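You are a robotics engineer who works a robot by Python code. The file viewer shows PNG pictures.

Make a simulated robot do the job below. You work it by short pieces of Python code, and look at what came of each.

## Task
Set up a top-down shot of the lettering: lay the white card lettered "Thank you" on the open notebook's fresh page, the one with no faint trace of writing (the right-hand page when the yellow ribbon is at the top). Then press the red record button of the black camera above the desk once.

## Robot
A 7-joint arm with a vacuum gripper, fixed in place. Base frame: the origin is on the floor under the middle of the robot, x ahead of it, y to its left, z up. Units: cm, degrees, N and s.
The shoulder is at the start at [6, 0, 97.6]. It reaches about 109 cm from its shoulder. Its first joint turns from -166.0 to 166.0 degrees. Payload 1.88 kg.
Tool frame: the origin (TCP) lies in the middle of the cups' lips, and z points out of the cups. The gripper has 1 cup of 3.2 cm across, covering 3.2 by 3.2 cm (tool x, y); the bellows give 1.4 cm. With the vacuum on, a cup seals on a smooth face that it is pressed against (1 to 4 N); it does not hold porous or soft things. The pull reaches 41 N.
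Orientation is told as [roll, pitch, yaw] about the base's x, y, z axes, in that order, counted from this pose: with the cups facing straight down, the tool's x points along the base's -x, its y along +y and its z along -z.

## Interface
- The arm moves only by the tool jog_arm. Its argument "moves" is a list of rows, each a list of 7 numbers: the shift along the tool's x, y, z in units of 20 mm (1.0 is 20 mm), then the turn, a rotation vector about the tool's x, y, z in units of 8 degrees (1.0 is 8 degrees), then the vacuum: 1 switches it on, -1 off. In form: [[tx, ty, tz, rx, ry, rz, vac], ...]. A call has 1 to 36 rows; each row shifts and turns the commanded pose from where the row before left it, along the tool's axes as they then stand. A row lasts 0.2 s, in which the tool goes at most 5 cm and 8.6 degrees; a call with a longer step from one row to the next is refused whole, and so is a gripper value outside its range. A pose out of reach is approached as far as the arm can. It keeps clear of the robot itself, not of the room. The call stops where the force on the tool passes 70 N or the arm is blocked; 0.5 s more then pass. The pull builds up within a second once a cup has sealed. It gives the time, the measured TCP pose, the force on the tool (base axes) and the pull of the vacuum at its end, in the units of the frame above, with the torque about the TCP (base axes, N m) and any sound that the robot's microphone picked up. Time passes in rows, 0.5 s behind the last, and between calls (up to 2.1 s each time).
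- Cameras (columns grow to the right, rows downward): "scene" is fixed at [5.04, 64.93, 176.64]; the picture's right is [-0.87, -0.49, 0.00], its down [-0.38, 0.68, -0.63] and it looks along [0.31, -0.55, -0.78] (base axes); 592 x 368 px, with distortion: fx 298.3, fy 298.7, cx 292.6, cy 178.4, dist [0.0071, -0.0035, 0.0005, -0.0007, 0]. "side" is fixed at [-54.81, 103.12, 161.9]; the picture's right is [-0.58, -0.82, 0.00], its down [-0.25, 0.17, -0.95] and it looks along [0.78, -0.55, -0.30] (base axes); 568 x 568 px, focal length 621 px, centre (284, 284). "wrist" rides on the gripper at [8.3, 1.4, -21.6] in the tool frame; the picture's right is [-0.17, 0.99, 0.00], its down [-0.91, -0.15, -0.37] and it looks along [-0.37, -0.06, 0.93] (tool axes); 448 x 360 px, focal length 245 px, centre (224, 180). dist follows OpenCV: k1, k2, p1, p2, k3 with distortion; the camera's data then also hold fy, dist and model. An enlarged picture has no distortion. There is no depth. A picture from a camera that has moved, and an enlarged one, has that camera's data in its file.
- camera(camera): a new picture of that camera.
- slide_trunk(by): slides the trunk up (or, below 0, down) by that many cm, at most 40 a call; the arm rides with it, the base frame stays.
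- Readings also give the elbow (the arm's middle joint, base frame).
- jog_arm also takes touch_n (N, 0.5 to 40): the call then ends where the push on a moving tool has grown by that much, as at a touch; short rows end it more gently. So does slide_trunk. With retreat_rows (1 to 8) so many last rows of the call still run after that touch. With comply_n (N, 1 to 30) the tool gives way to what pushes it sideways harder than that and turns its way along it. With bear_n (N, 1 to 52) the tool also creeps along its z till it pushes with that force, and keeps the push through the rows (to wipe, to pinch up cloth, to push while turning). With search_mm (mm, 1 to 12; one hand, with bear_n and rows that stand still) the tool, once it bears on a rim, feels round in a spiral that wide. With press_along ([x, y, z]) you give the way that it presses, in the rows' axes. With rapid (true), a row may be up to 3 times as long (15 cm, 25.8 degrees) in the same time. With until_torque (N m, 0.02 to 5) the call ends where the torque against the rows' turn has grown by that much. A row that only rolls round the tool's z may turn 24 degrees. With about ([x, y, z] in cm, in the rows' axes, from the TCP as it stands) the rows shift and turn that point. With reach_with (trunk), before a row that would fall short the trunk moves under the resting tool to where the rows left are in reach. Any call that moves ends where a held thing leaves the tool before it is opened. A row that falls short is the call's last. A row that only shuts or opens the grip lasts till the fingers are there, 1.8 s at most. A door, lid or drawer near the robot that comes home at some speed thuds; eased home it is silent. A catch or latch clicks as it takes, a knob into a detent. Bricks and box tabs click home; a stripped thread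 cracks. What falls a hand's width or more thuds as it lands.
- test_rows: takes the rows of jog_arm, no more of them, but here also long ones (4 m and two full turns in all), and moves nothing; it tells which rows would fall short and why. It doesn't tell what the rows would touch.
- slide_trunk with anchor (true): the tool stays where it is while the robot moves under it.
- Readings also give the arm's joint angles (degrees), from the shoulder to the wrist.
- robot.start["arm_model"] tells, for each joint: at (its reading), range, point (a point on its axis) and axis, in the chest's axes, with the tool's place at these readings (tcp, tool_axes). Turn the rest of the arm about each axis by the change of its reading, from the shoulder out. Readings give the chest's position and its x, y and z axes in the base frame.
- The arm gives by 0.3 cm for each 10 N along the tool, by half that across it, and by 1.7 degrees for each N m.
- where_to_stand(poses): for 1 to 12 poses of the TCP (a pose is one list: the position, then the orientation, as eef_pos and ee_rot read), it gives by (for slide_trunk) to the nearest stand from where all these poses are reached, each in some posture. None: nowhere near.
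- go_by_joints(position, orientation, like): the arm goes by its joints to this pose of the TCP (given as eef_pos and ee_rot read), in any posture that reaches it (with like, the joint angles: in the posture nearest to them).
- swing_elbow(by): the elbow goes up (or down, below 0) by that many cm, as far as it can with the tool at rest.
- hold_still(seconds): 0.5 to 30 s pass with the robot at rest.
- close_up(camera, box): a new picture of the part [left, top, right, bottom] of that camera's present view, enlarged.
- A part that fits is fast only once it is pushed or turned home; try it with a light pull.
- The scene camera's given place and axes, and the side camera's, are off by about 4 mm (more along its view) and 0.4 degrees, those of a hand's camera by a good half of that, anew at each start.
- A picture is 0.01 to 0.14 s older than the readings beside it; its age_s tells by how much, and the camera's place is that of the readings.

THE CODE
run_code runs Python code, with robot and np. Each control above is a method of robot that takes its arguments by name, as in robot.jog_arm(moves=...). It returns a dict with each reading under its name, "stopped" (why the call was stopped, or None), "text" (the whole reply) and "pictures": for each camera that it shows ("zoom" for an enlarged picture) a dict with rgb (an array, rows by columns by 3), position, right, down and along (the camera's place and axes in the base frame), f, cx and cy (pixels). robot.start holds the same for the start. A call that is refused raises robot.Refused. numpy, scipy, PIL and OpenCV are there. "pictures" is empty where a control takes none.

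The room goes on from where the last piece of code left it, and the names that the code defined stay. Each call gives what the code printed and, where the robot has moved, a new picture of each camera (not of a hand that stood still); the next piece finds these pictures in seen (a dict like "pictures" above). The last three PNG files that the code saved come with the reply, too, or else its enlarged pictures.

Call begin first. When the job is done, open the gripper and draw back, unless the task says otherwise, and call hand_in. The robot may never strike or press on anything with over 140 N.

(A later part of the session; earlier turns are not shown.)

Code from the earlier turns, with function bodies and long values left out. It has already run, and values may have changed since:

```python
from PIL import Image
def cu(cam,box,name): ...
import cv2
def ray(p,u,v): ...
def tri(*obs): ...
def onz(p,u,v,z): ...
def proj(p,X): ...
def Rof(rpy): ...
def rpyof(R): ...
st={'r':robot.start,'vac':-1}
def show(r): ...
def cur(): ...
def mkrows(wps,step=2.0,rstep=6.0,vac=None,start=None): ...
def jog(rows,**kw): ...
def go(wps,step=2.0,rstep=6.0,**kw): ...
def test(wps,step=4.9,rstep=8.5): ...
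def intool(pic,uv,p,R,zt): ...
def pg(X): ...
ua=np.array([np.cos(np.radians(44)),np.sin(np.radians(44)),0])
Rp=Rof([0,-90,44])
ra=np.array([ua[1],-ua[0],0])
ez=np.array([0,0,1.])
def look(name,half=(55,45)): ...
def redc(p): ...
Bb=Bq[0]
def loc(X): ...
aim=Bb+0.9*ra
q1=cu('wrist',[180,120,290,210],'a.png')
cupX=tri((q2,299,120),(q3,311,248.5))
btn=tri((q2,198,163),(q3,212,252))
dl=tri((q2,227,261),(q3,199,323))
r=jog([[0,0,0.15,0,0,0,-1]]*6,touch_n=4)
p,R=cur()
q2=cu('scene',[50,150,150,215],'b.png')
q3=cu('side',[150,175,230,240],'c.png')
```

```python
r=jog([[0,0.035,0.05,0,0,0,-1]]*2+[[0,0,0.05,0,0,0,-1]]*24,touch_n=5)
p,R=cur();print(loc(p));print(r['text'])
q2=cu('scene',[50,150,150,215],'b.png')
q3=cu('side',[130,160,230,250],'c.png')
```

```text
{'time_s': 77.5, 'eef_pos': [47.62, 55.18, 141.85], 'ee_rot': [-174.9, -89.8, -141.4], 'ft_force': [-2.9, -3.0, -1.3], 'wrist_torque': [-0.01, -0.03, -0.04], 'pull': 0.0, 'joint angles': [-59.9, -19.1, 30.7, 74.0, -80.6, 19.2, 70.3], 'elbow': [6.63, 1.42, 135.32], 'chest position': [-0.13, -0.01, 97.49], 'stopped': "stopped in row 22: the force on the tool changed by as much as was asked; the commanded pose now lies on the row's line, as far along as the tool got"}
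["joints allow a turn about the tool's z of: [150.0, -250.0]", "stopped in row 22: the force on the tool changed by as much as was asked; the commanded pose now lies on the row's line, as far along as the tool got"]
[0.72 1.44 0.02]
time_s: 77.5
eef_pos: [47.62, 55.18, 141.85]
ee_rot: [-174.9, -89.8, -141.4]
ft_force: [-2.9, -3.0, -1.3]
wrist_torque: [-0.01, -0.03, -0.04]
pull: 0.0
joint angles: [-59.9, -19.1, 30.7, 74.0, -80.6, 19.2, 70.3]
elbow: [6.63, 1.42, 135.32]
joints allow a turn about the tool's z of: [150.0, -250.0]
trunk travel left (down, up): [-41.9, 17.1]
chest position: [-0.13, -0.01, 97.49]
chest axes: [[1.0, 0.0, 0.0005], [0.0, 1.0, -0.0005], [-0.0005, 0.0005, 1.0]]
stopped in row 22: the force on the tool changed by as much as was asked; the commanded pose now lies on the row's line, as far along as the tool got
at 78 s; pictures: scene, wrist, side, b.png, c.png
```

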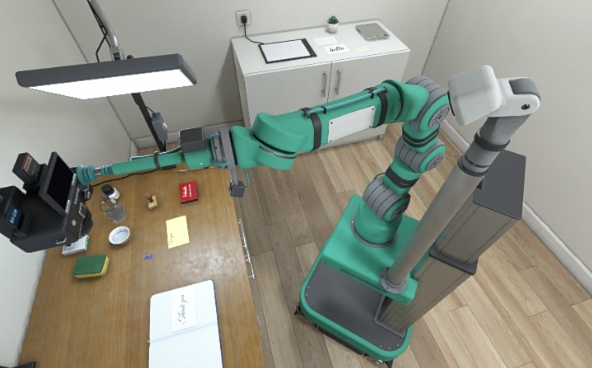

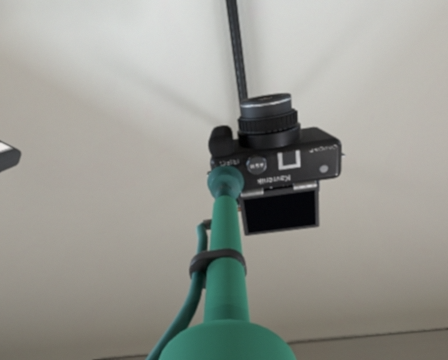

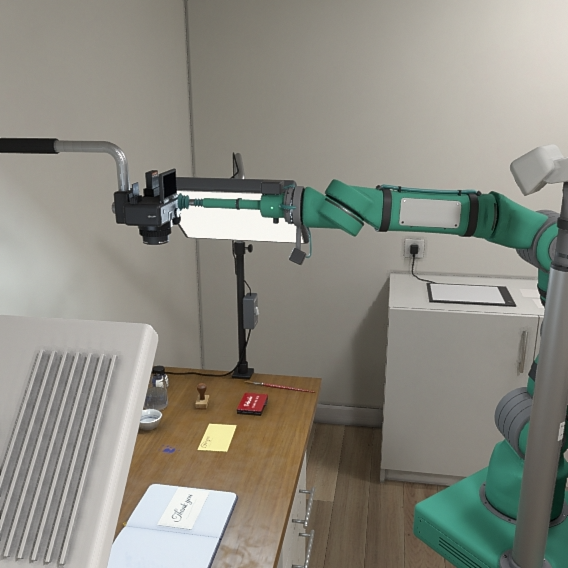

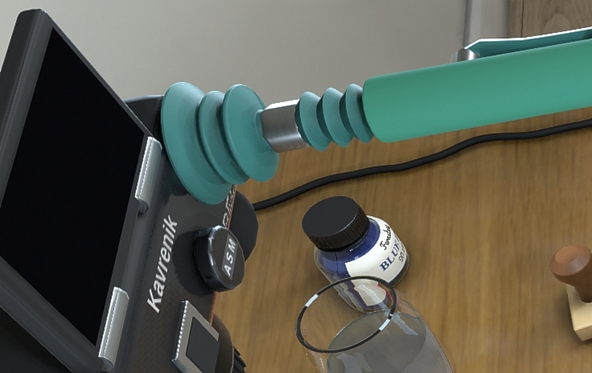

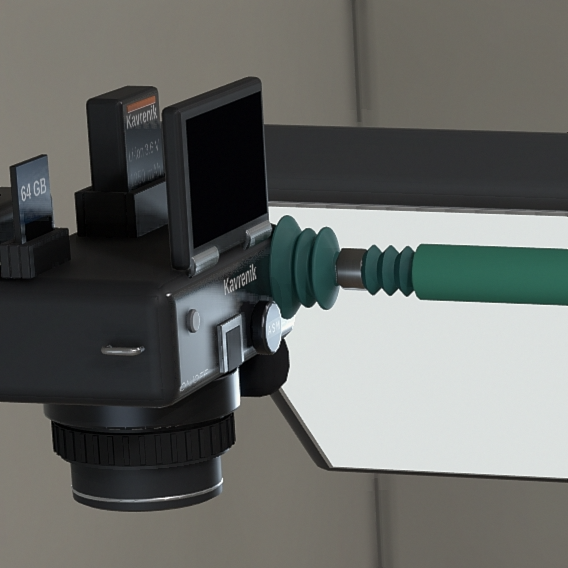

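```python
r=robot.hold_still(seconds=0.6);st['r']=r;show(r)
qa=cu('scene',[65,160,115,205],'b.png')
qb=cu('side',[155,185,205,230],'c.png')
qc=cu('wrist',[195,100,355,240],'a.png')
```

```text
{'time_s': 78.1, 'eef_pos': [47.59, 55.15, 141.85], 'ee_rot': [-176.1, -89.8, -140.0], 'ft_force': [-2.7, -3.1, -1.4], 'wrist_torque': [0.0, -0.02, 0.03], 'pull': 0.0, 'joint angles': [-59.9, -19.2, 30.7, 74.1, -80.6, 19.3, 70.3], 'elbow': [6.68, 1.17, 134.64], 'chest position': [-0.12, -0.01, 97.49], 'stopped': None}
['mean force: [-2.82, -2.73, -1.32]']
at 78 s; pictures: scene, wrist, side, b.png, c.png, a.png
```

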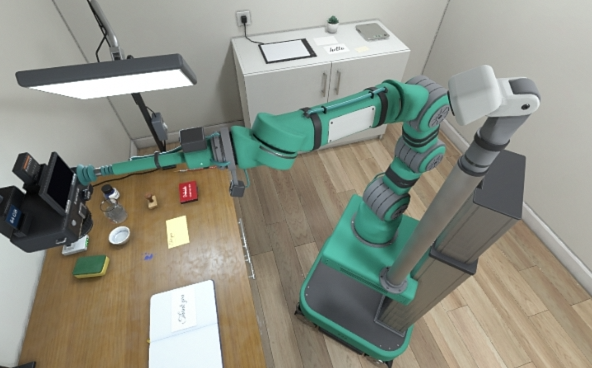

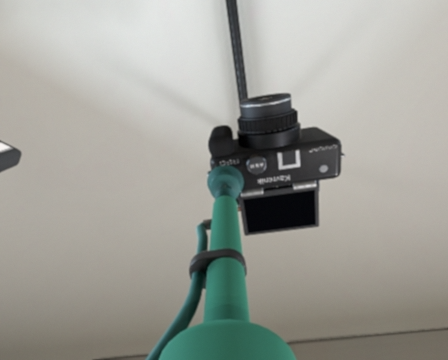

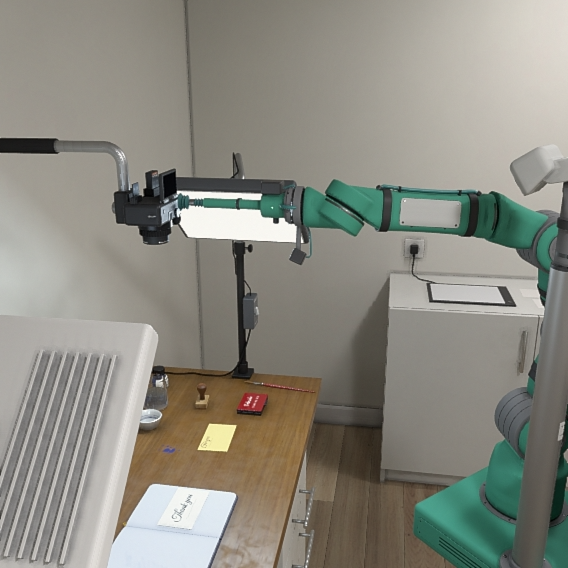

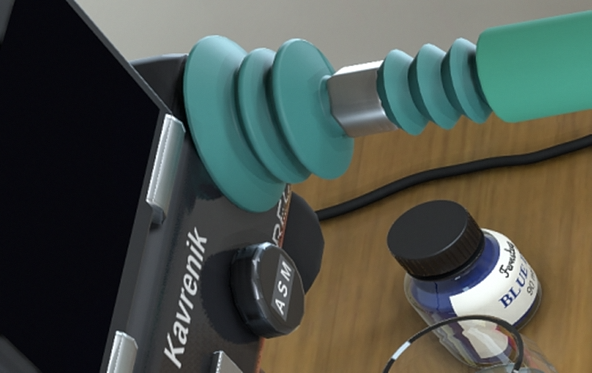

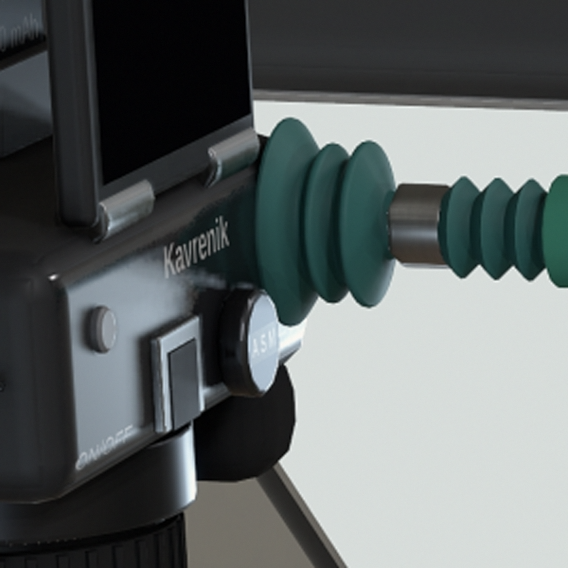

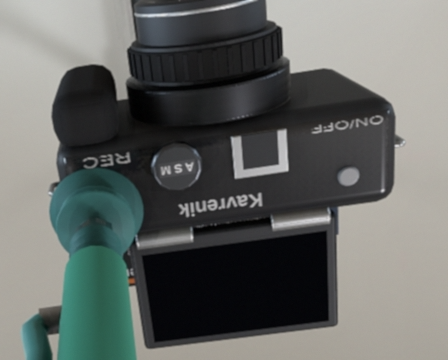

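```python
def shift(a,b,box,m=25):
    g=lambda p:p['rgb'].astype('float32')
    x0,y0,x1,y1=box;T=g(a)[y0:y1,x0:x1];I=g(b)[y0-m:y1+m,x0-m:x1+m]
    s=cv2.matchTemplate(I,T,cv2.TM_CCOEFF_NORMED);_,mx,_,(x,y)=cv2.minMaxLoc(s)
    f=lambda l,c,r:0.5*(l-r)/(l-2*c+r)
    try: return np.array([x+f(*s[y,x-1:x+2])-m,y+f(*s[y-1:y+2,x])-m])
    except Exception: return np.array([x-m,y-m])
def chk(name='b.png'):
    q=cu('scene',[65,160,115,205],name)
    print('cup',shift(qa,q,(230,50,345,170)),'rod',shift(qa,q,(470,28,520,120)),'cam',shift(qa,q,(160,225,300,340)),'px/cm',q['f']/np.linalg.norm(Bb-q['position']))
r=jog([[0,0,0.025,0,0,0,-1]]*3+[[0,0,0,0,0,0,-1]]*4)
print(loc(cur()[0]));chk()
```

```text
{'time_s': 79.6, 'eef_pos': [47.66, 55.21, 141.85], 'ee_rot': [-173.1, -89.8, -143.1], 'ft_force': [-3.3, -2.8, -1.8], 'wrist_torque': [0.0, -0.06, 0.0], 'pull': 0.0, 'joint angles': [-59.8, -19.0, 30.6, 74.0, -80.6, 19.2, 70.2], 'elbow': [6.44, 1.2, 134.82], 'chest position': [-0.12, -0.01, 97.49], 'stopped': None}
['mean force: [-2.85, -3.21, -1.59]', "joints allow a turn about the tool's z of: [150.0, -250.0]"]
[0.73 1.49 0.02]
cup [-0.09 -0.24] rod [-5.56 -1.28] cam [ 0.06 -0.19] px/cm 45.29610912150215
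at 80 s; pictures: scene, wrist, side, b.png
```

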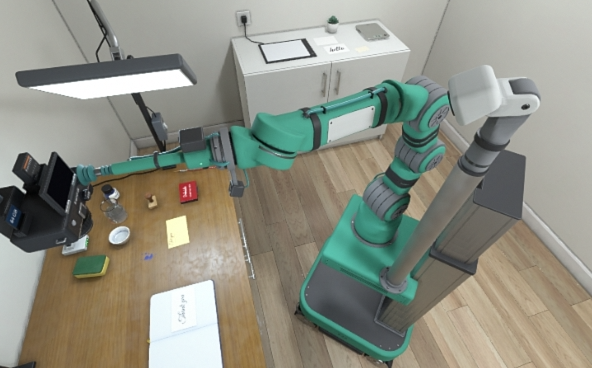

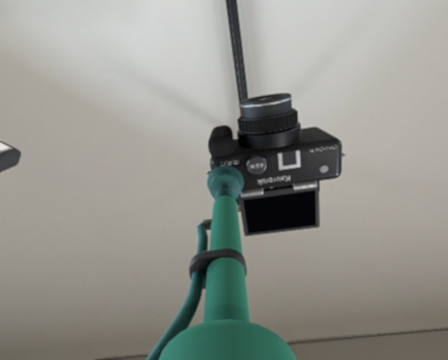

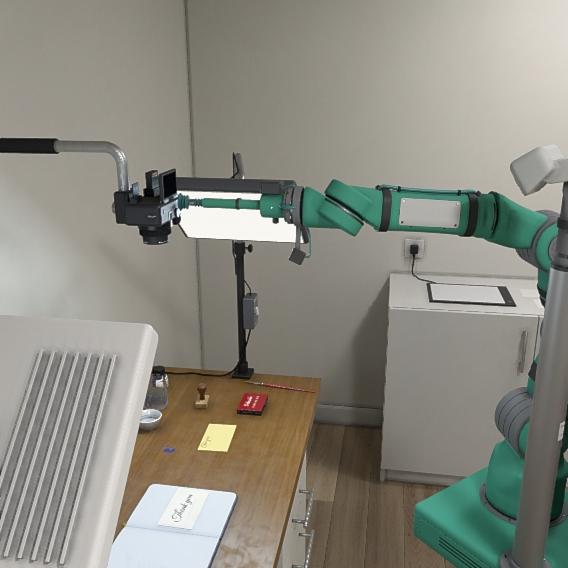

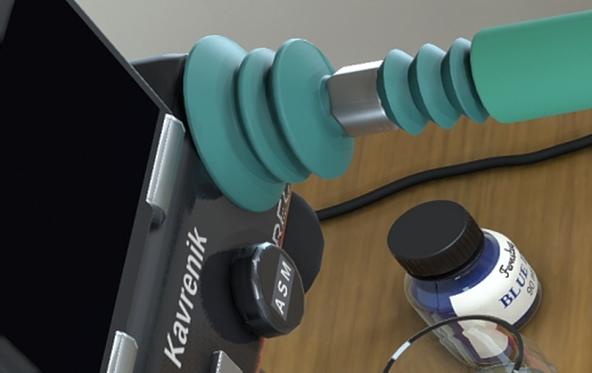

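```python
c2=tri((qa,236.5,123),(qb,290,221));print(c2)
d=c2[0]-btn[0];print('cup',d@ra,d@ua,d[2])
c2=tri((q2,197.5,142.5),(q3,289,267));print(c2)
dn=tri((qa,278,292),(qb,263,346));d=dn[0]-btn[0];print('dial',d@ra,d@ua,d[2])
for o in [((qa,196,228),(qb,226,240)),((qa,170,365),(qb,166,268))]:
    X=tri(*o);d=X[0]-btn[0];print('text',X[1],d@ra,d@ua,d[2])
```

```text
(array([ 45.64,  54.89, 142.64]), [0.36, 0.36])
cup 0.678645120997252 0.10192577824802944 0.06040749995386818
(array([ 45.61,  54.87, 142.65]), [0.39, 0.39])
dial -2.2254089632340137 -0.3786063142985218 -1.3374577584939118
text [0.38, 0.38] -1.837396241642995 0.24578799292465403 0.21235635277844267
text [0.39, 0.39] -4.911313532231682 0.0538963161548558 0.3458629550025023
at 80 s; pictures: none, as the robot has not moved
```

```python
for i in range(5):
    r=robot.jog_arm(moves=[[0,0,0.025,0,0,0,-1]]*3+[[0,0,0,0,0,0,-1]]*3);st['r']=r
    F=-np.array(r['mean force'])@ua
    print(i,loc(cur()[0]),'F',round(F,2),r['mean force'],[l for l in r['text'].split('\n') if 'sound' in l.lower() or 'click' in l.lower() or 'heard' in l.lower()],r['stopped']);chk()
    if F>7: break
print(r['text'])
```

```text
0 [0.78 1.66 0.13] F 5.06 [-3.22, -3.95, -1.41] [] None
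cup [-1.58 -1.01] rod [-13.93  -1.31] cam [ 0.06 -0.24] px/cm 45.29610912150215
1 [0.82 1.76 0.05] F 5.81 [-4.41, -3.79, -1.06] [] None
cup [-1.52 -1.71] rod [-25   1] cam [ 0.1  -1.03] px/cm 45.29610912150215
2 [0.82 1.81 0.06] F 7.92 [-4.78, -6.45, -1.45] [] None
cup [-1.75 -1.88] rod [-25   4] cam [ 0.15 -1.21] px/cm 45.29610912150215
time_s: 83.5
eef_pos: [47.96, 55.37, 141.89]
ee_rot: [-172.9, -89.9, -143.3]
ft_force: [-4.6, -6.8, -1.8]
mean force: [-4.78, -6.45, -1.45]
wrist_torque: [0.0, -0.1, 0.08]
pull: 0.0
joint angles: [-59.7, -18.3, 30.4, 73.4, -80.2, 19.0, 70.0]
elbow: [6.92, 1.71, 134.76]
joints allow a turn about the tool's z of: [150.0, -250.0]
trunk travel left (down, up): [-41.9, 17.1]
chest position: [-0.14, -0.05, 97.49]
chest axes: [[1.0, 0.0, 0.0006], [0.0, 1.0, -0.0001], [-0.0006, 0.0001, 1.0]]
at 84 s; pictures: scene, wrist, side, b.png
```

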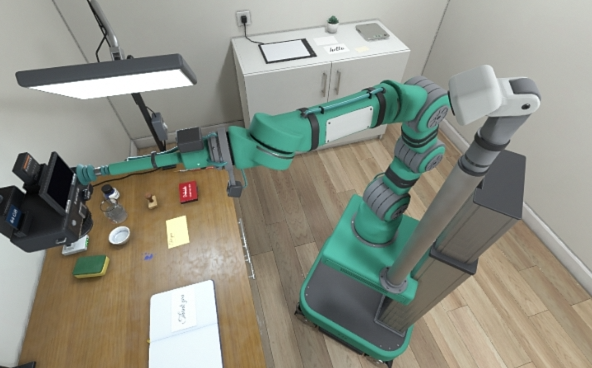

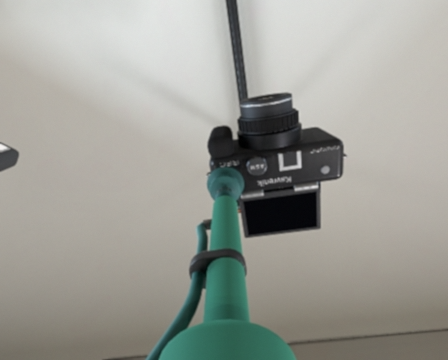

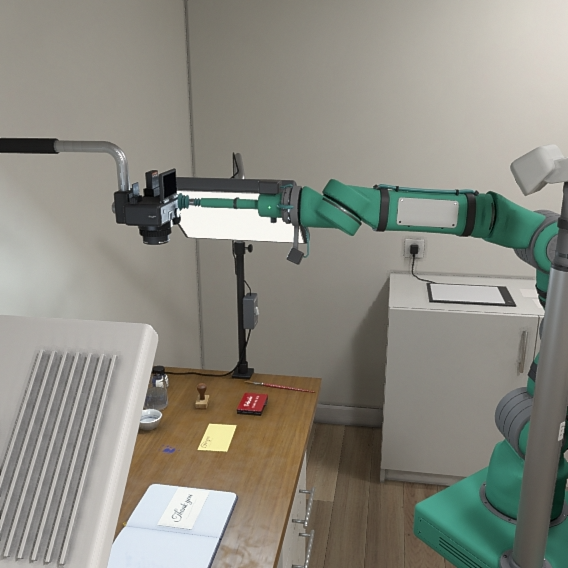

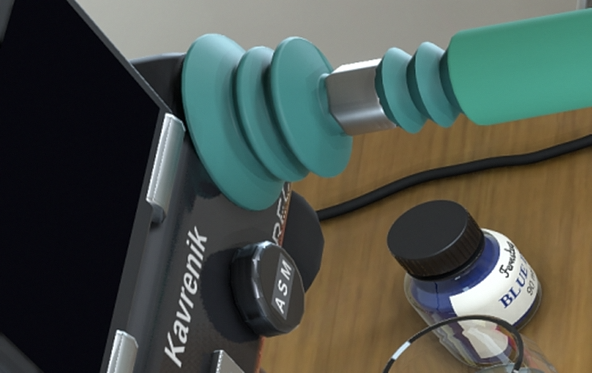

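```python
qp=cu('scene',[65,160,115,205],'a.png');qps=cu('side',[155,185,205,230],'c.png');pp=cur()[0]
r=jog([[0,0,-0.15,0,0,0,-1]]*5+[[0,0,0,0,0,0,-1]]*5)
print(loc(cur()[0]))
qr=cu('scene',[65,160,115,205],'b.png');qrs=cu('side',[155,185,205,230],'c.png')
print('scene cup',shift(qp,qr,(230,50,345,170)),'cam',shift(qp,qr,(160,225,300,340)))
print('side cup',shift(qps,qrs,(290,140,420,300)),'cam',shift(qps,qrs,(80,230,250,430)),'px/cm',qrs['f']/np.linalg.norm(Bb-qrs['position']))
```

```text
{'time_s': 85.6, 'eef_pos': [47.11, 54.69, 141.88], 'ee_rot': [-142.7, -89.9, -173.5], 'ft_force': [-0.2, -0.7, 1.0], 'wrist_torque': [-0.02, -0.02, -0.02], 'pull': 0.0, 'joint angles': [-60.3, -20.3, 30.7, 75.1, -80.3, 19.7, 69.7], 'elbow': [6.68, 0.54, 134.99], 'chest position': [-0.1, 0.0, 97.49], 'stopped': None}
['mean force: [-0.49, -0.71, 0.3]', "joints allow a turn about the tool's z of: [150.0, -250.0]"]
[0.72 0.73 0.05]
scene cup [2.19 5.09] cam [-0.03  0.11]
side cup [-0.58  5.39] cam [-0.05  0.13] px/cm 62.00344346587079
at 86 s; pictures: scene, wrist, side, a.png, b.png, c.png
```

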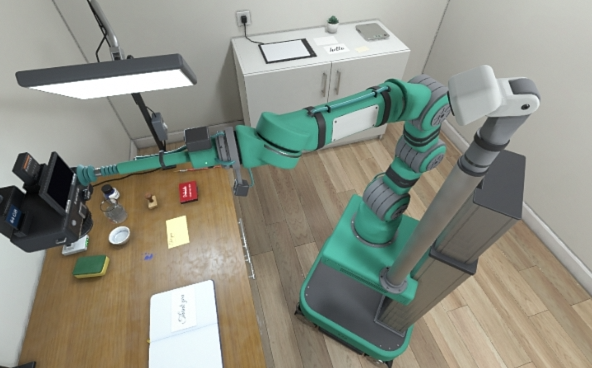

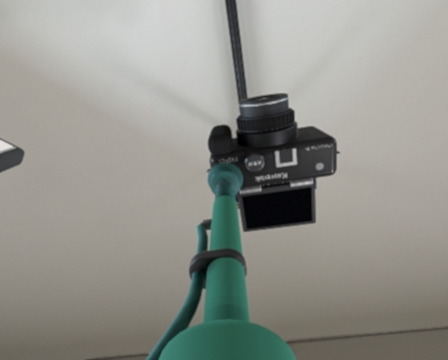

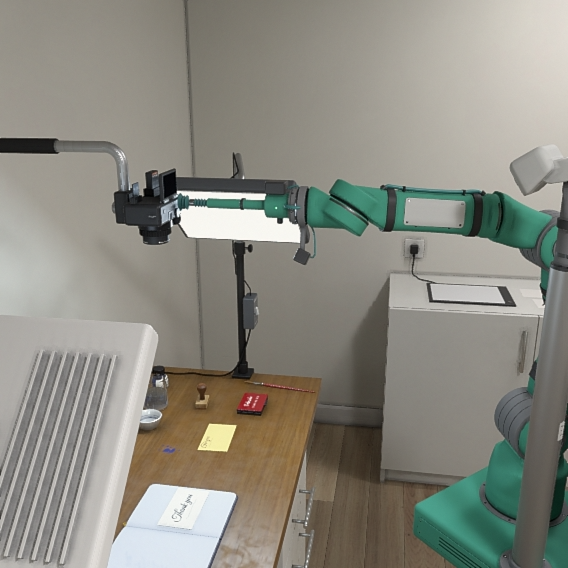

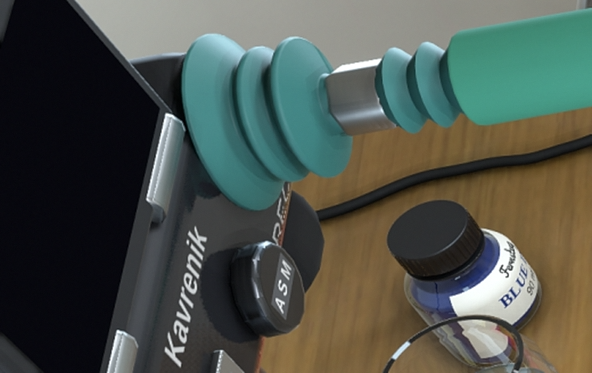

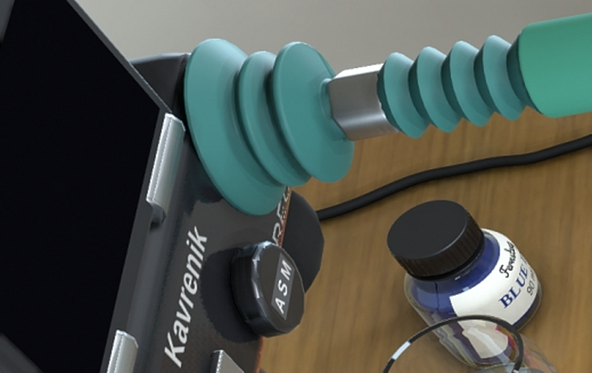

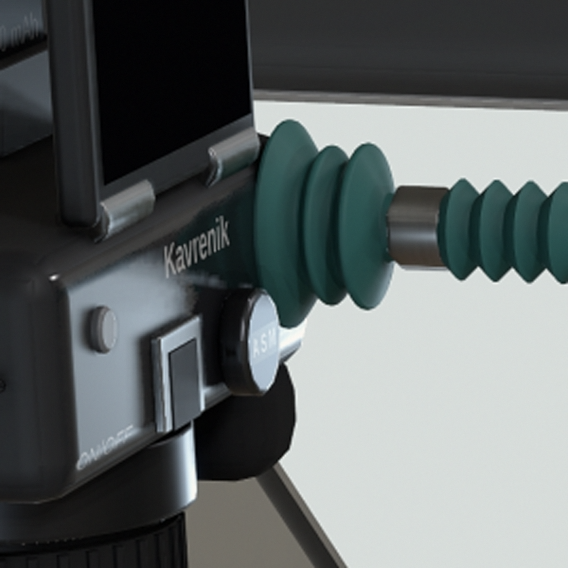

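```python
def jac(q):
    c=Bb+0.7*ra+0.5*ua*-1
    return np.array([(proj(q,c+0.1*a)-proj(q,c))/0.1 for a in (ra,ua,ez)]).T
J=np.vstack([jac(qr),jac(qrs)]);print(J)
log=[]
def meas(r):
    a=robot.close_up(camera='scene',box=[65,160,115,205])['pictures']['zoom'];b=robot.close_up(camera='side',box=[155,185,205,230])['pictures']['zoom']
    s=np.r_[shift(qr,a,(230,55,345,170),45),shift(qrs,b,(290,140,420,300),45)]
    d,res,_,_=np.linalg.lstsq(J,s,rcond=None)
    L=loc(np.array(r['eef_pos']));F=-np.array(r['mean force'])@ua
    log.append((L,d,F,a,b));print('tcp',L,'cup moved',d.round(3),'tcp-cup',round(L[1]-d[1],3),'F',round(F,2),res)
s=np.r_[shift(qr,qp,(230,55,345,170)),shift(qrs,qps,(290,140,420,300))];print('at 8N',np.linalg.lstsq(J,s,rcond=None)[0].round(3))
s=np.r_[shift(qr,qa,(230,55,345,170)),shift(qrs,qb,(290,140,420,300))];print('at 4N',np.linalg.lstsq(J,s,rcond=None)[0].round(3))
r=robot.hold_still(seconds=2);st['r']=r;meas(r)
for i in range(7):
    r=robot.jog_arm(moves=[[0,0,-0.06,0,0,0,-1]]+[[0,0,0,0,0,0,-1]]*10);st['r']=r;meas(r)
Image.fromarray(log[-1][3]['rgb']).save('a.png');Image.fromarray(log[-1][4]['rgb']).save('b.png')
```

```text
[[  8.15 -58.36 -28.21]
 [-39.85  10.67 -35.26]
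 [ 21.29 -60.14  -3.1 ]
 [-11.12  -2.09 -62.56]]
at 8N [0.07 0.01 0.07]
at 4N [0.06 0.01 0.02]
tcp [0.73 0.74 0.06] cup moved [0.01 0.   0.01] tcp-cup 0.735 F 1.15 [0.]
tcp [0.82 0.66 0.09] cup moved [-0.   -0.   -0.03] tcp-cup 0.661 F 0.61 [0.]
tcp [0.72 0.4  0.05] cup moved [-0.02 -0.06  0.01] tcp-cup 0.453 F 0.34 [1.09]
tcp [0.79 0.38 0.04] cup moved [ 0.01 -0.15  0.01] tcp-cup 0.529 F 0.01 [0.08]
tcp [ 0.8   0.18 -0.06] cup moved [-0.02 -0.28  0.04] tcp-cup 0.464 F -0.17 [0.02]
tcp [0.7  0.13 0.04] cup moved [-0.04 -0.35  0.04] tcp-cup 0.484 F -0.13 [0.]
tcp [ 0.73 -0.1  -0.12] cup moved [ 0.03 -0.48 -0.01] tcp-cup 0.378 F 0.02 [0.03]
tcp [ 0.73 -0.06 -0.09] cup moved [ 0.01 -0.54  0.  ] tcp-cup 0.481 F -0.12 [0.06]
at 104 s; pictures: scene, wrist, side, a.png, b.png
```

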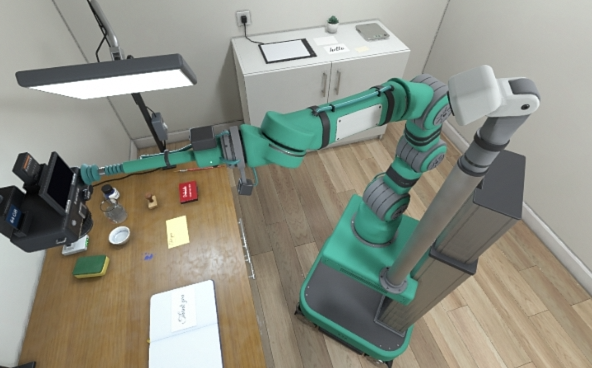

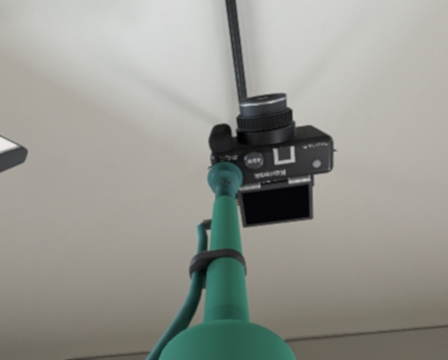

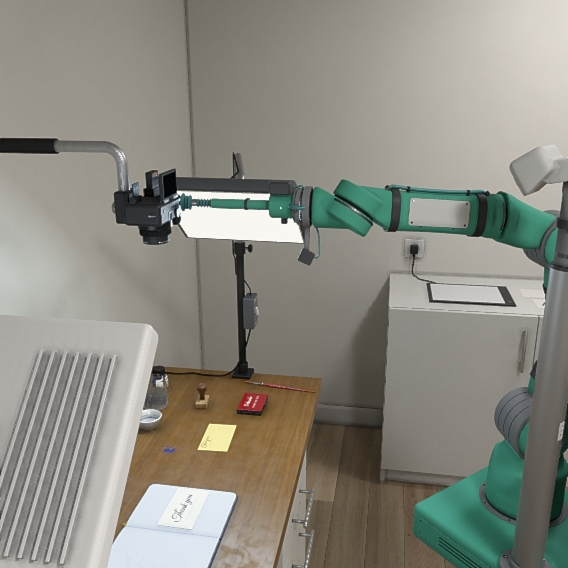

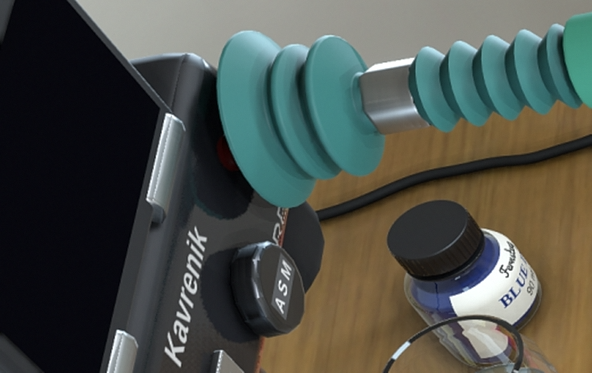

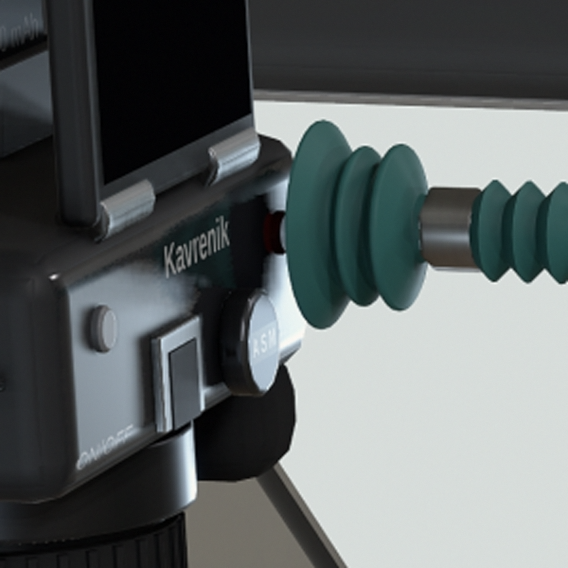

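```python
r=jog([[0,0,-0.25,0,0,0,-1]]*4+[[0,0,0,0,0,0,-1]]*4)
print(loc(cur()[0]))
def multi(cam,box,n=4):
    ps=[robot.close_up(camera=cam,box=box)['pictures']['zoom'] for i in range(n)]
    p=dict(ps[0]);p['rgb']=np.mean([q['rgb'] for q in ps],0).astype('uint8');return p
fa=multi('scene',[65,160,115,205]);fb=multi('side',[155,185,205,230]);rf=r
def crop(p,box,k,gam=0.7):
    x0,y0,x1,y1=box;im=(255*(p['rgb'][y0:y1,x0:x1]/255.)**gam).astype('uint8')
    return cv2.resize(im,None,fx=k,fy=k,interpolation=cv2.INTER_CUBIC)
Image.fromarray(np.hstack([crop(fa,(160,20,310,220),4),crop(qp,(160,20,310,220),4)])).save('a.png')
Image.fromarray(np.hstack([crop(fb,(200,110,350,340),4),crop(qps,(200,110,350,340),4)])).save('b.png')
Image.fromarray(fb['rgb']).save('c.png')
```

```text
{'time_s': 105.6, 'eef_pos': [45.14, 52.61, 141.88], 'ee_rot': [-142.8, -89.9, -173.4], 'ft_force': [-1.2, -0.6, 0.1], 'wrist_torque': [-0.03, 0.01, 0.02], 'pull': 0.0, 'joint angles': [-61.4, -25.0, 31.8, 78.5, -81.1, 21.1, 69.7], 'elbow': [4.78, -2.01, 134.96], 'chest position': [-0.1, 0.01, 97.49], 'stopped': None}
['mean force: [-0.11, -0.01, 0.25]', "joints allow a turn about the tool's z of: [150.0, -250.0]"]
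[ 0.85 -2.13  0.05]
at 106 s; pictures: scene, wrist, side, a.png, b.png, c.png
```

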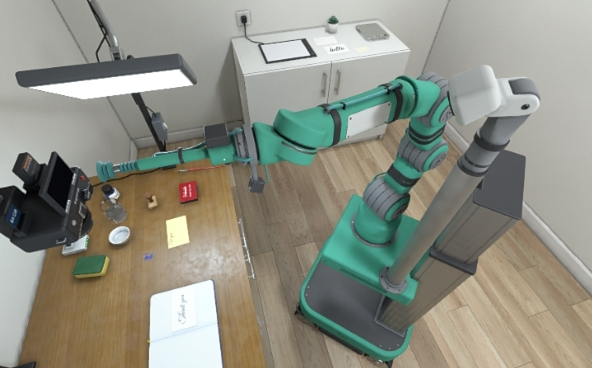

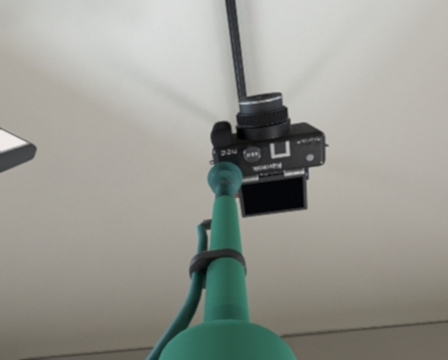

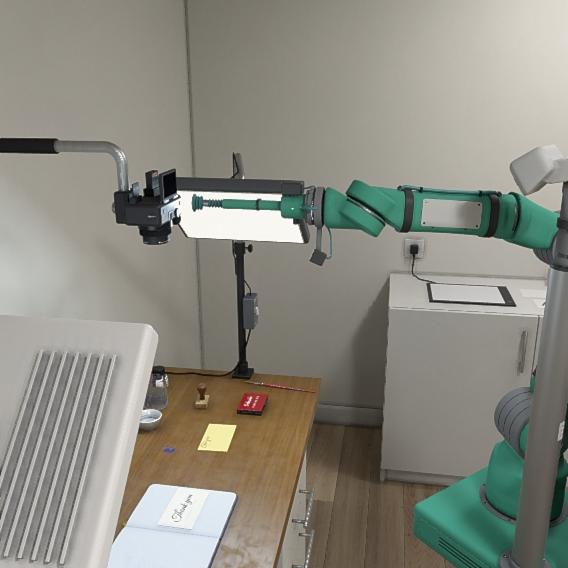

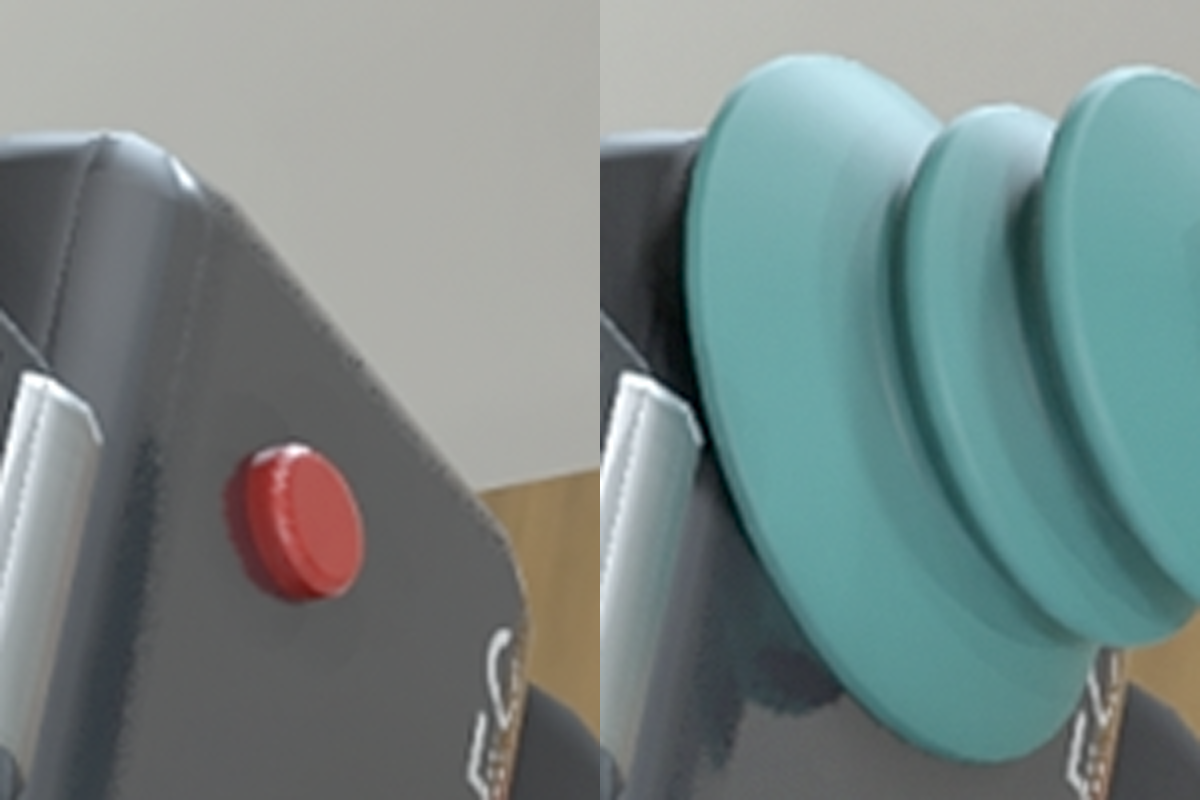

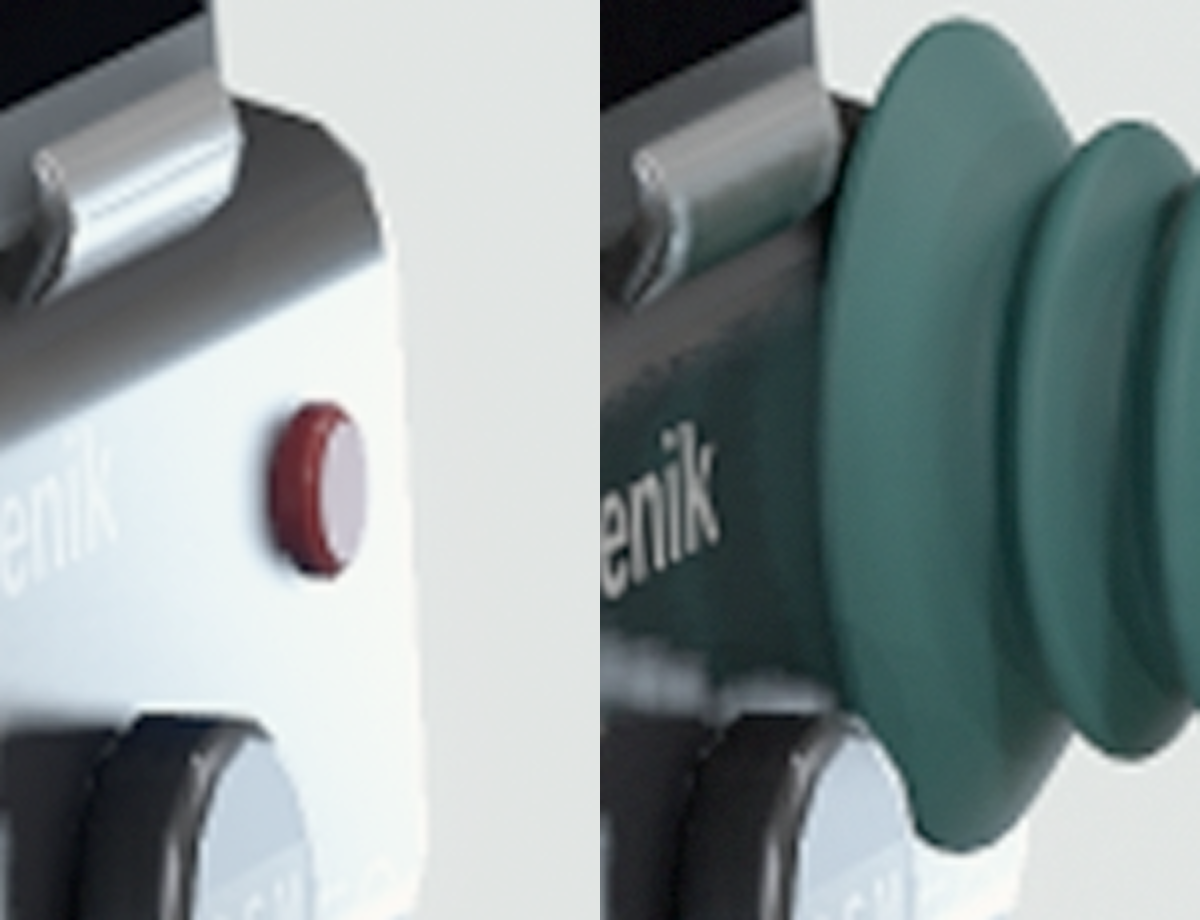

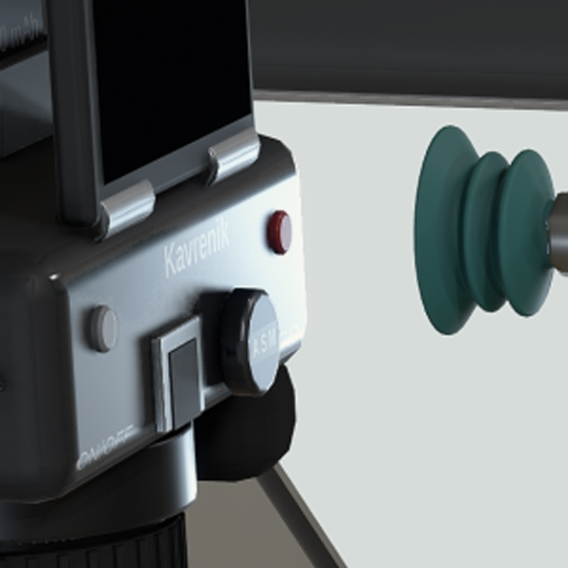

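```python
def rodx(p,dy):
    im=p['rgb'].astype(float);g=(im[...,1]-im[...,2])/(im[...,1]+1)
    out=[]
    for y in range(50,85):
        row=cv2.GaussianBlur(g,(0,0),0.8)[int(round(y+dy))]
        hi=row[586:591].mean();idx=np.arange(440,591)
        th=0.11
        k=590
        while k>440 and row[k]>th:k-=1
        if k<590: out.append(k+(th-row[k])/(row[k+1]-row[k]))
    return np.mean(out) if out else np.nan
im=log[0][3]['rgb'].astype(float);print(((im[...,1]-im[...,2])/(im[...,1]+1))[65,495:560:3].round(2))
for nm,a,F,L in [('8N',qp,7.9,1.81),('4N',qa,3.9,1.40),('r',qr,.85,.73)]+[(i,l[3],l[2],l[0][1]) for i,l in enumerate(log)]:
    s=shift(qr,a,(325,65,410,135),45);s2=shift(qr,a,(230,55,345,170),45)
    x=rodx(a,s[1]);print(nm,'F',round(F,2),'tcp',round(L,2),'collar',s,'cup',s2,'rod',round(x,2),'len',round(x-s[0],2))
Image.fromarray(np.vstack([l[3]['rgb'][10:150,300:592] for l in log[:6]])).resize((584,1680)).save('a.png')
# lip circle fit against the button's top
bt=tri((fa,240.2,151.0),(fb,285.75,232.75));print(bt)
def rel(X): d=X-bt[0];return np.array([d@ra,d@ua,d[2]])
print('lip by extremes',rel(tri((qp,235,122.4),(qps,290,218.9))[0]))
```

```text
[ 0.    0.   -0.02  0.    0.02  0.03  0.01  0.01  0.1   0.15  0.14  0.14  0.14  0.15  0.14  0.14  0.14  0.14  0.14  0.15  0.14  0.14]
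8N F 7.9 tcp 1.81 collar [-1.95 -5.04] cup [-2.19 -5.11] rod 447.86 len 449.81
4N F 3.9 tcp 1.4 collar [-0.32 -3.15] cup [-0.45 -3.25] rod 476.47 len 476.78
r F 0.85 tcp 0.73 collar [-0.    0.01] cup [ 0.   -0.01] rod 520.68 len 520.68
0 F 1.15 tcp 0.74 collar [-0.09 -0.55] cup [-0.26 -0.59] rod 519.91 len 519.99
1 F 0.61 tcp 0.66 collar [1.01 1.23] cup [1.04 1.2 ] rod 526.93 len 525.93
2 F 0.34 tcp 0.4 collar [ 1.94 -0.26] cup [ 2.03 -0.3 ] rod 534.38 len 532.44
3 F 0.01 tcp 0.38 collar [ 8.33 -2.3 ] cup [ 8.29 -2.26] rod 541.18 len 532.84
4 F -0.17 tcp 0.18 collar [15.31 -3.41] cup [15.34 -3.39] rod 548.25 len 532.94
5 F -0.13 tcp 0.13 collar [19.   -3.66] cup [18.92 -3.67] rod 551.5 len 532.5
6 F 0.02 tcp -0.1 collar [28.09 -5.78] cup [28.41 -5.81] rod 560.23 len 532.14
7 F -0.12 tcp -0.06 collar [31.5  -6.02] cup [31.89 -6.16] rod 563.87 len 532.37
(array([ 45.08,  55.26, 142.58]), [0.37, 0.37])
lip by extremes [0.63 0.14 0.1 ]
at 106 s; pictures: a.png
```

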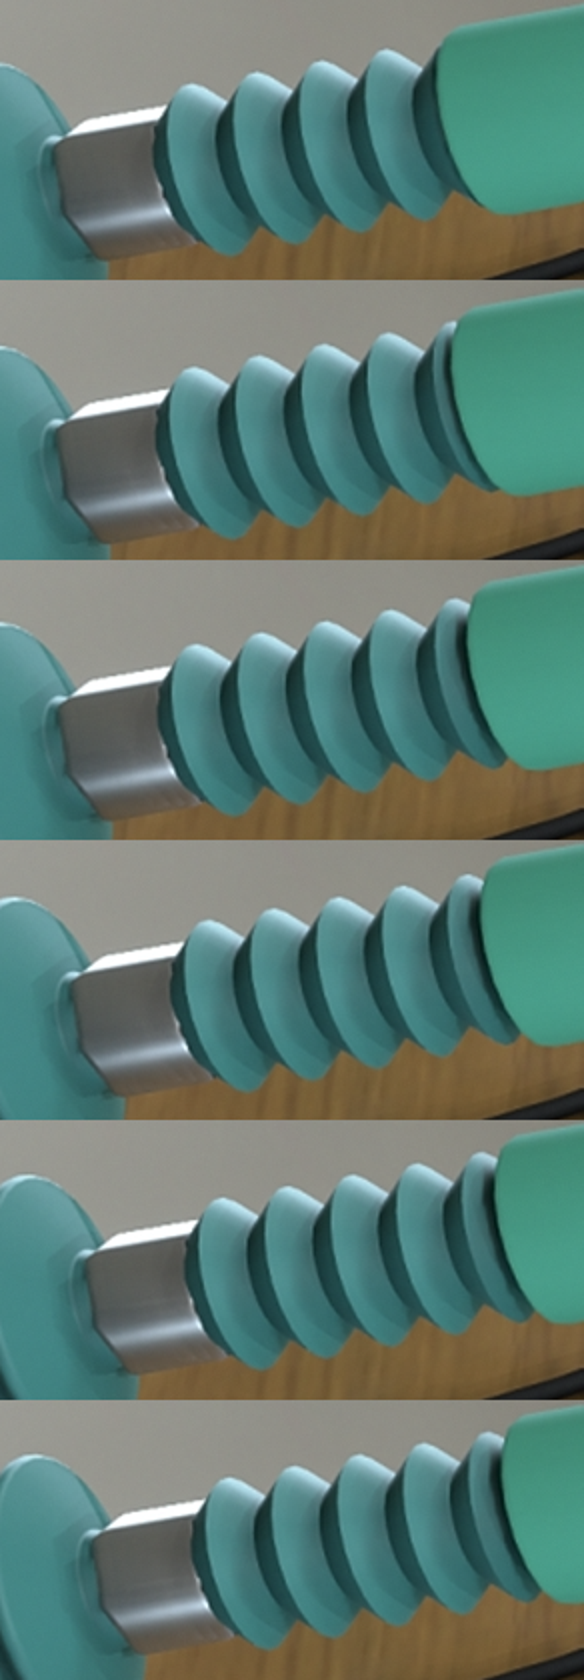

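```python
L=loc(cur()[0]);print(L)
dy=-(2.35-L[0])/2.0
r=jog([[0,dy/3,0,0,0,0,-1]]*3+[[0,0,0.25,0,0,0,-1]]*4+[[0,0,0,0,0,0,-1]]*3)
print(loc(cur()[0]))
ga=cu('scene',[65,155,115,200],'a.png');gb=cu('side',[155,185,205,230],'b.png');gc=cu('wrist',[195,140,275,205],'c.png')
```

```text
[ 0.85 -2.13  0.05]
{'time_s': 107.7, 'eef_pos': [47.54, 53.01, 141.78], 'ee_rot': [-147.8, -89.9, -168.6], 'ft_force': [-0.2, -0.9, -0.2], 'wrist_torque': [0.02, -0.01, 0.0], 'pull': 0.0, 'joint angles': [-58.5, -22.2, 30.9, 76.8, -78.4, 17.7, 68.9], 'elbow': [5.72, -0.71, 135.12], 'chest position': [-0.09, 0.01, 97.49], 'stopped': None}
['mean force: [0.02, -0.08, -0.2]', "joints allow a turn about the tool's z of: [150.0, -250.0]"]
[ 2.23 -0.13 -0.05]
at 108 s; pictures: scene, wrist, side, a.png, b.png, c.png
```

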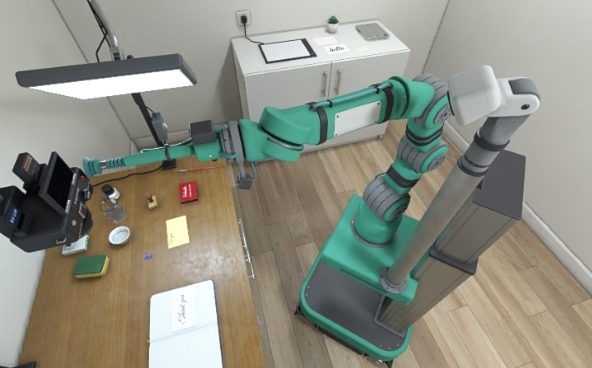

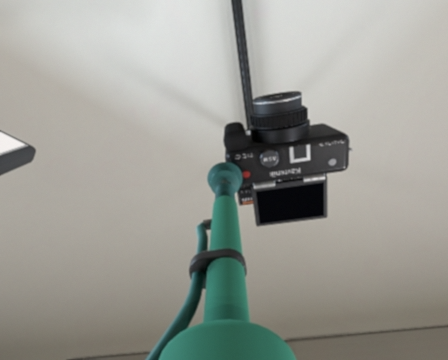

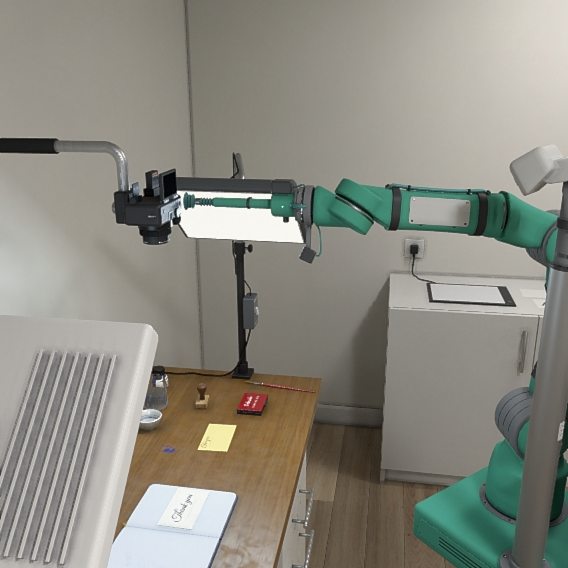

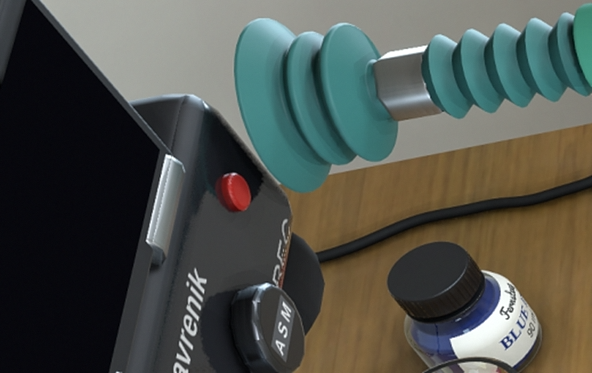

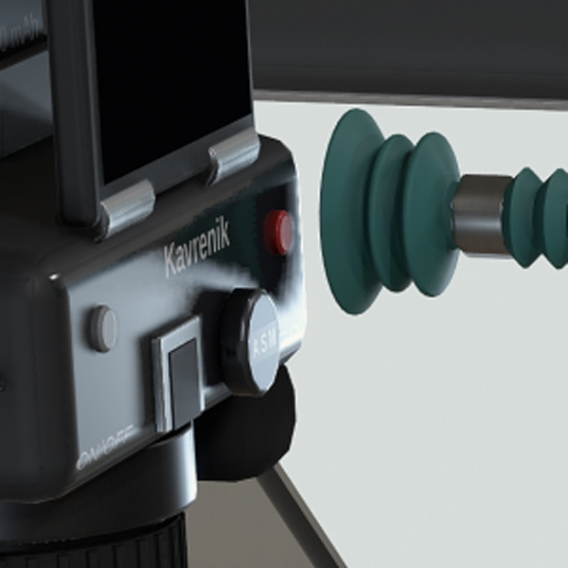

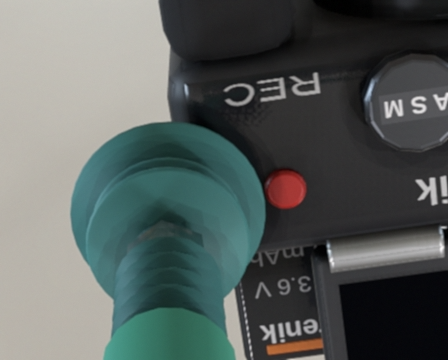

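```python
r=jog([[0,-0.1,0,0,0,0,-1]]+[[0,0,0,0,0,0,-1]]*2+[[0,0,0.055,0,0,0,-1]]*10+[[0,0,0,0,0,0,-1]]*8)
print(loc(cur()[0]),'F',-np.array(r['mean force'])@ua)
def cupat(name=None):
    a=robot.close_up(camera='scene',box=[65,155,115,200])['pictures']['zoom'];b=robot.close_up(camera='side',box=[155,185,205,230])['pictures']['zoom']
    def find(ref,q,box):
        x0,y0,x1,y1=box;s=cv2.matchTemplate(q['rgb'].astype('float32'),ref['rgb'][y0:y1,x0:x1].astype('float32'),cv2.TM_CCOEFF_NORMED)
        _,mx,_,(x,y)=cv2.minMaxLoc(s);f=lambda l,c,r:0.5*(l-r)/(l-2*c+r)
        return np.array([x+f(*s[y,x-1:x+2])-x0,y+f(*s[y-1:y+2,x])-y0])
    sa=find(qr,a,(230,55,345,170));sb=find(qrs,b,(290,140,420,300))
    X0=tri((qr,287,112),(qrs,355,220))[0];X1=tri((a,287+sa[0],112+sa[1]),(b,355+sb[0],220+sb[1]))[0]
    d=X1-X0;return np.array([d@ra,d@ua,d[2]]),a,b
d,ga,gb=cupat();print('cup vs first contact',d.round(3))
Image.fromarray(ga['rgb']).save('a.png');Image.fromarray(gb['rgb']).save('b.png')
gc=cu('wrist',[195,140,275,205],'c.png')
```

```text
{'time_s': 112.0, 'eef_pos': [48.49, 53.56, 141.82], 'ee_rot': [-158.1, -89.9, -158.2], 'ft_force': [-1.5, -1.2, 0.5], 'wrist_torque': [0.01, -0.02, 0.02], 'pull': 0.0, 'joint angles': [-57.5, -20.5, 30.4, 75.9, -77.4, 16.6, 68.5], 'elbow': [6.41, 0.12, 135.08], 'chest position': [-0.1, 0.0, 97.49], 'stopped': None}
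['mean force: [-0.73, -1.08, 0.83]', "joints allow a turn about the tool's z of: [150.0, -250.0]"]
[ 2.49  0.94 -0.01] F 1.2753490943429324
cup vs first contact [ 1.8   0.12 -0.1 ]
at 112 s; pictures: scene, wrist, side, a.png, b.png, c.png
```

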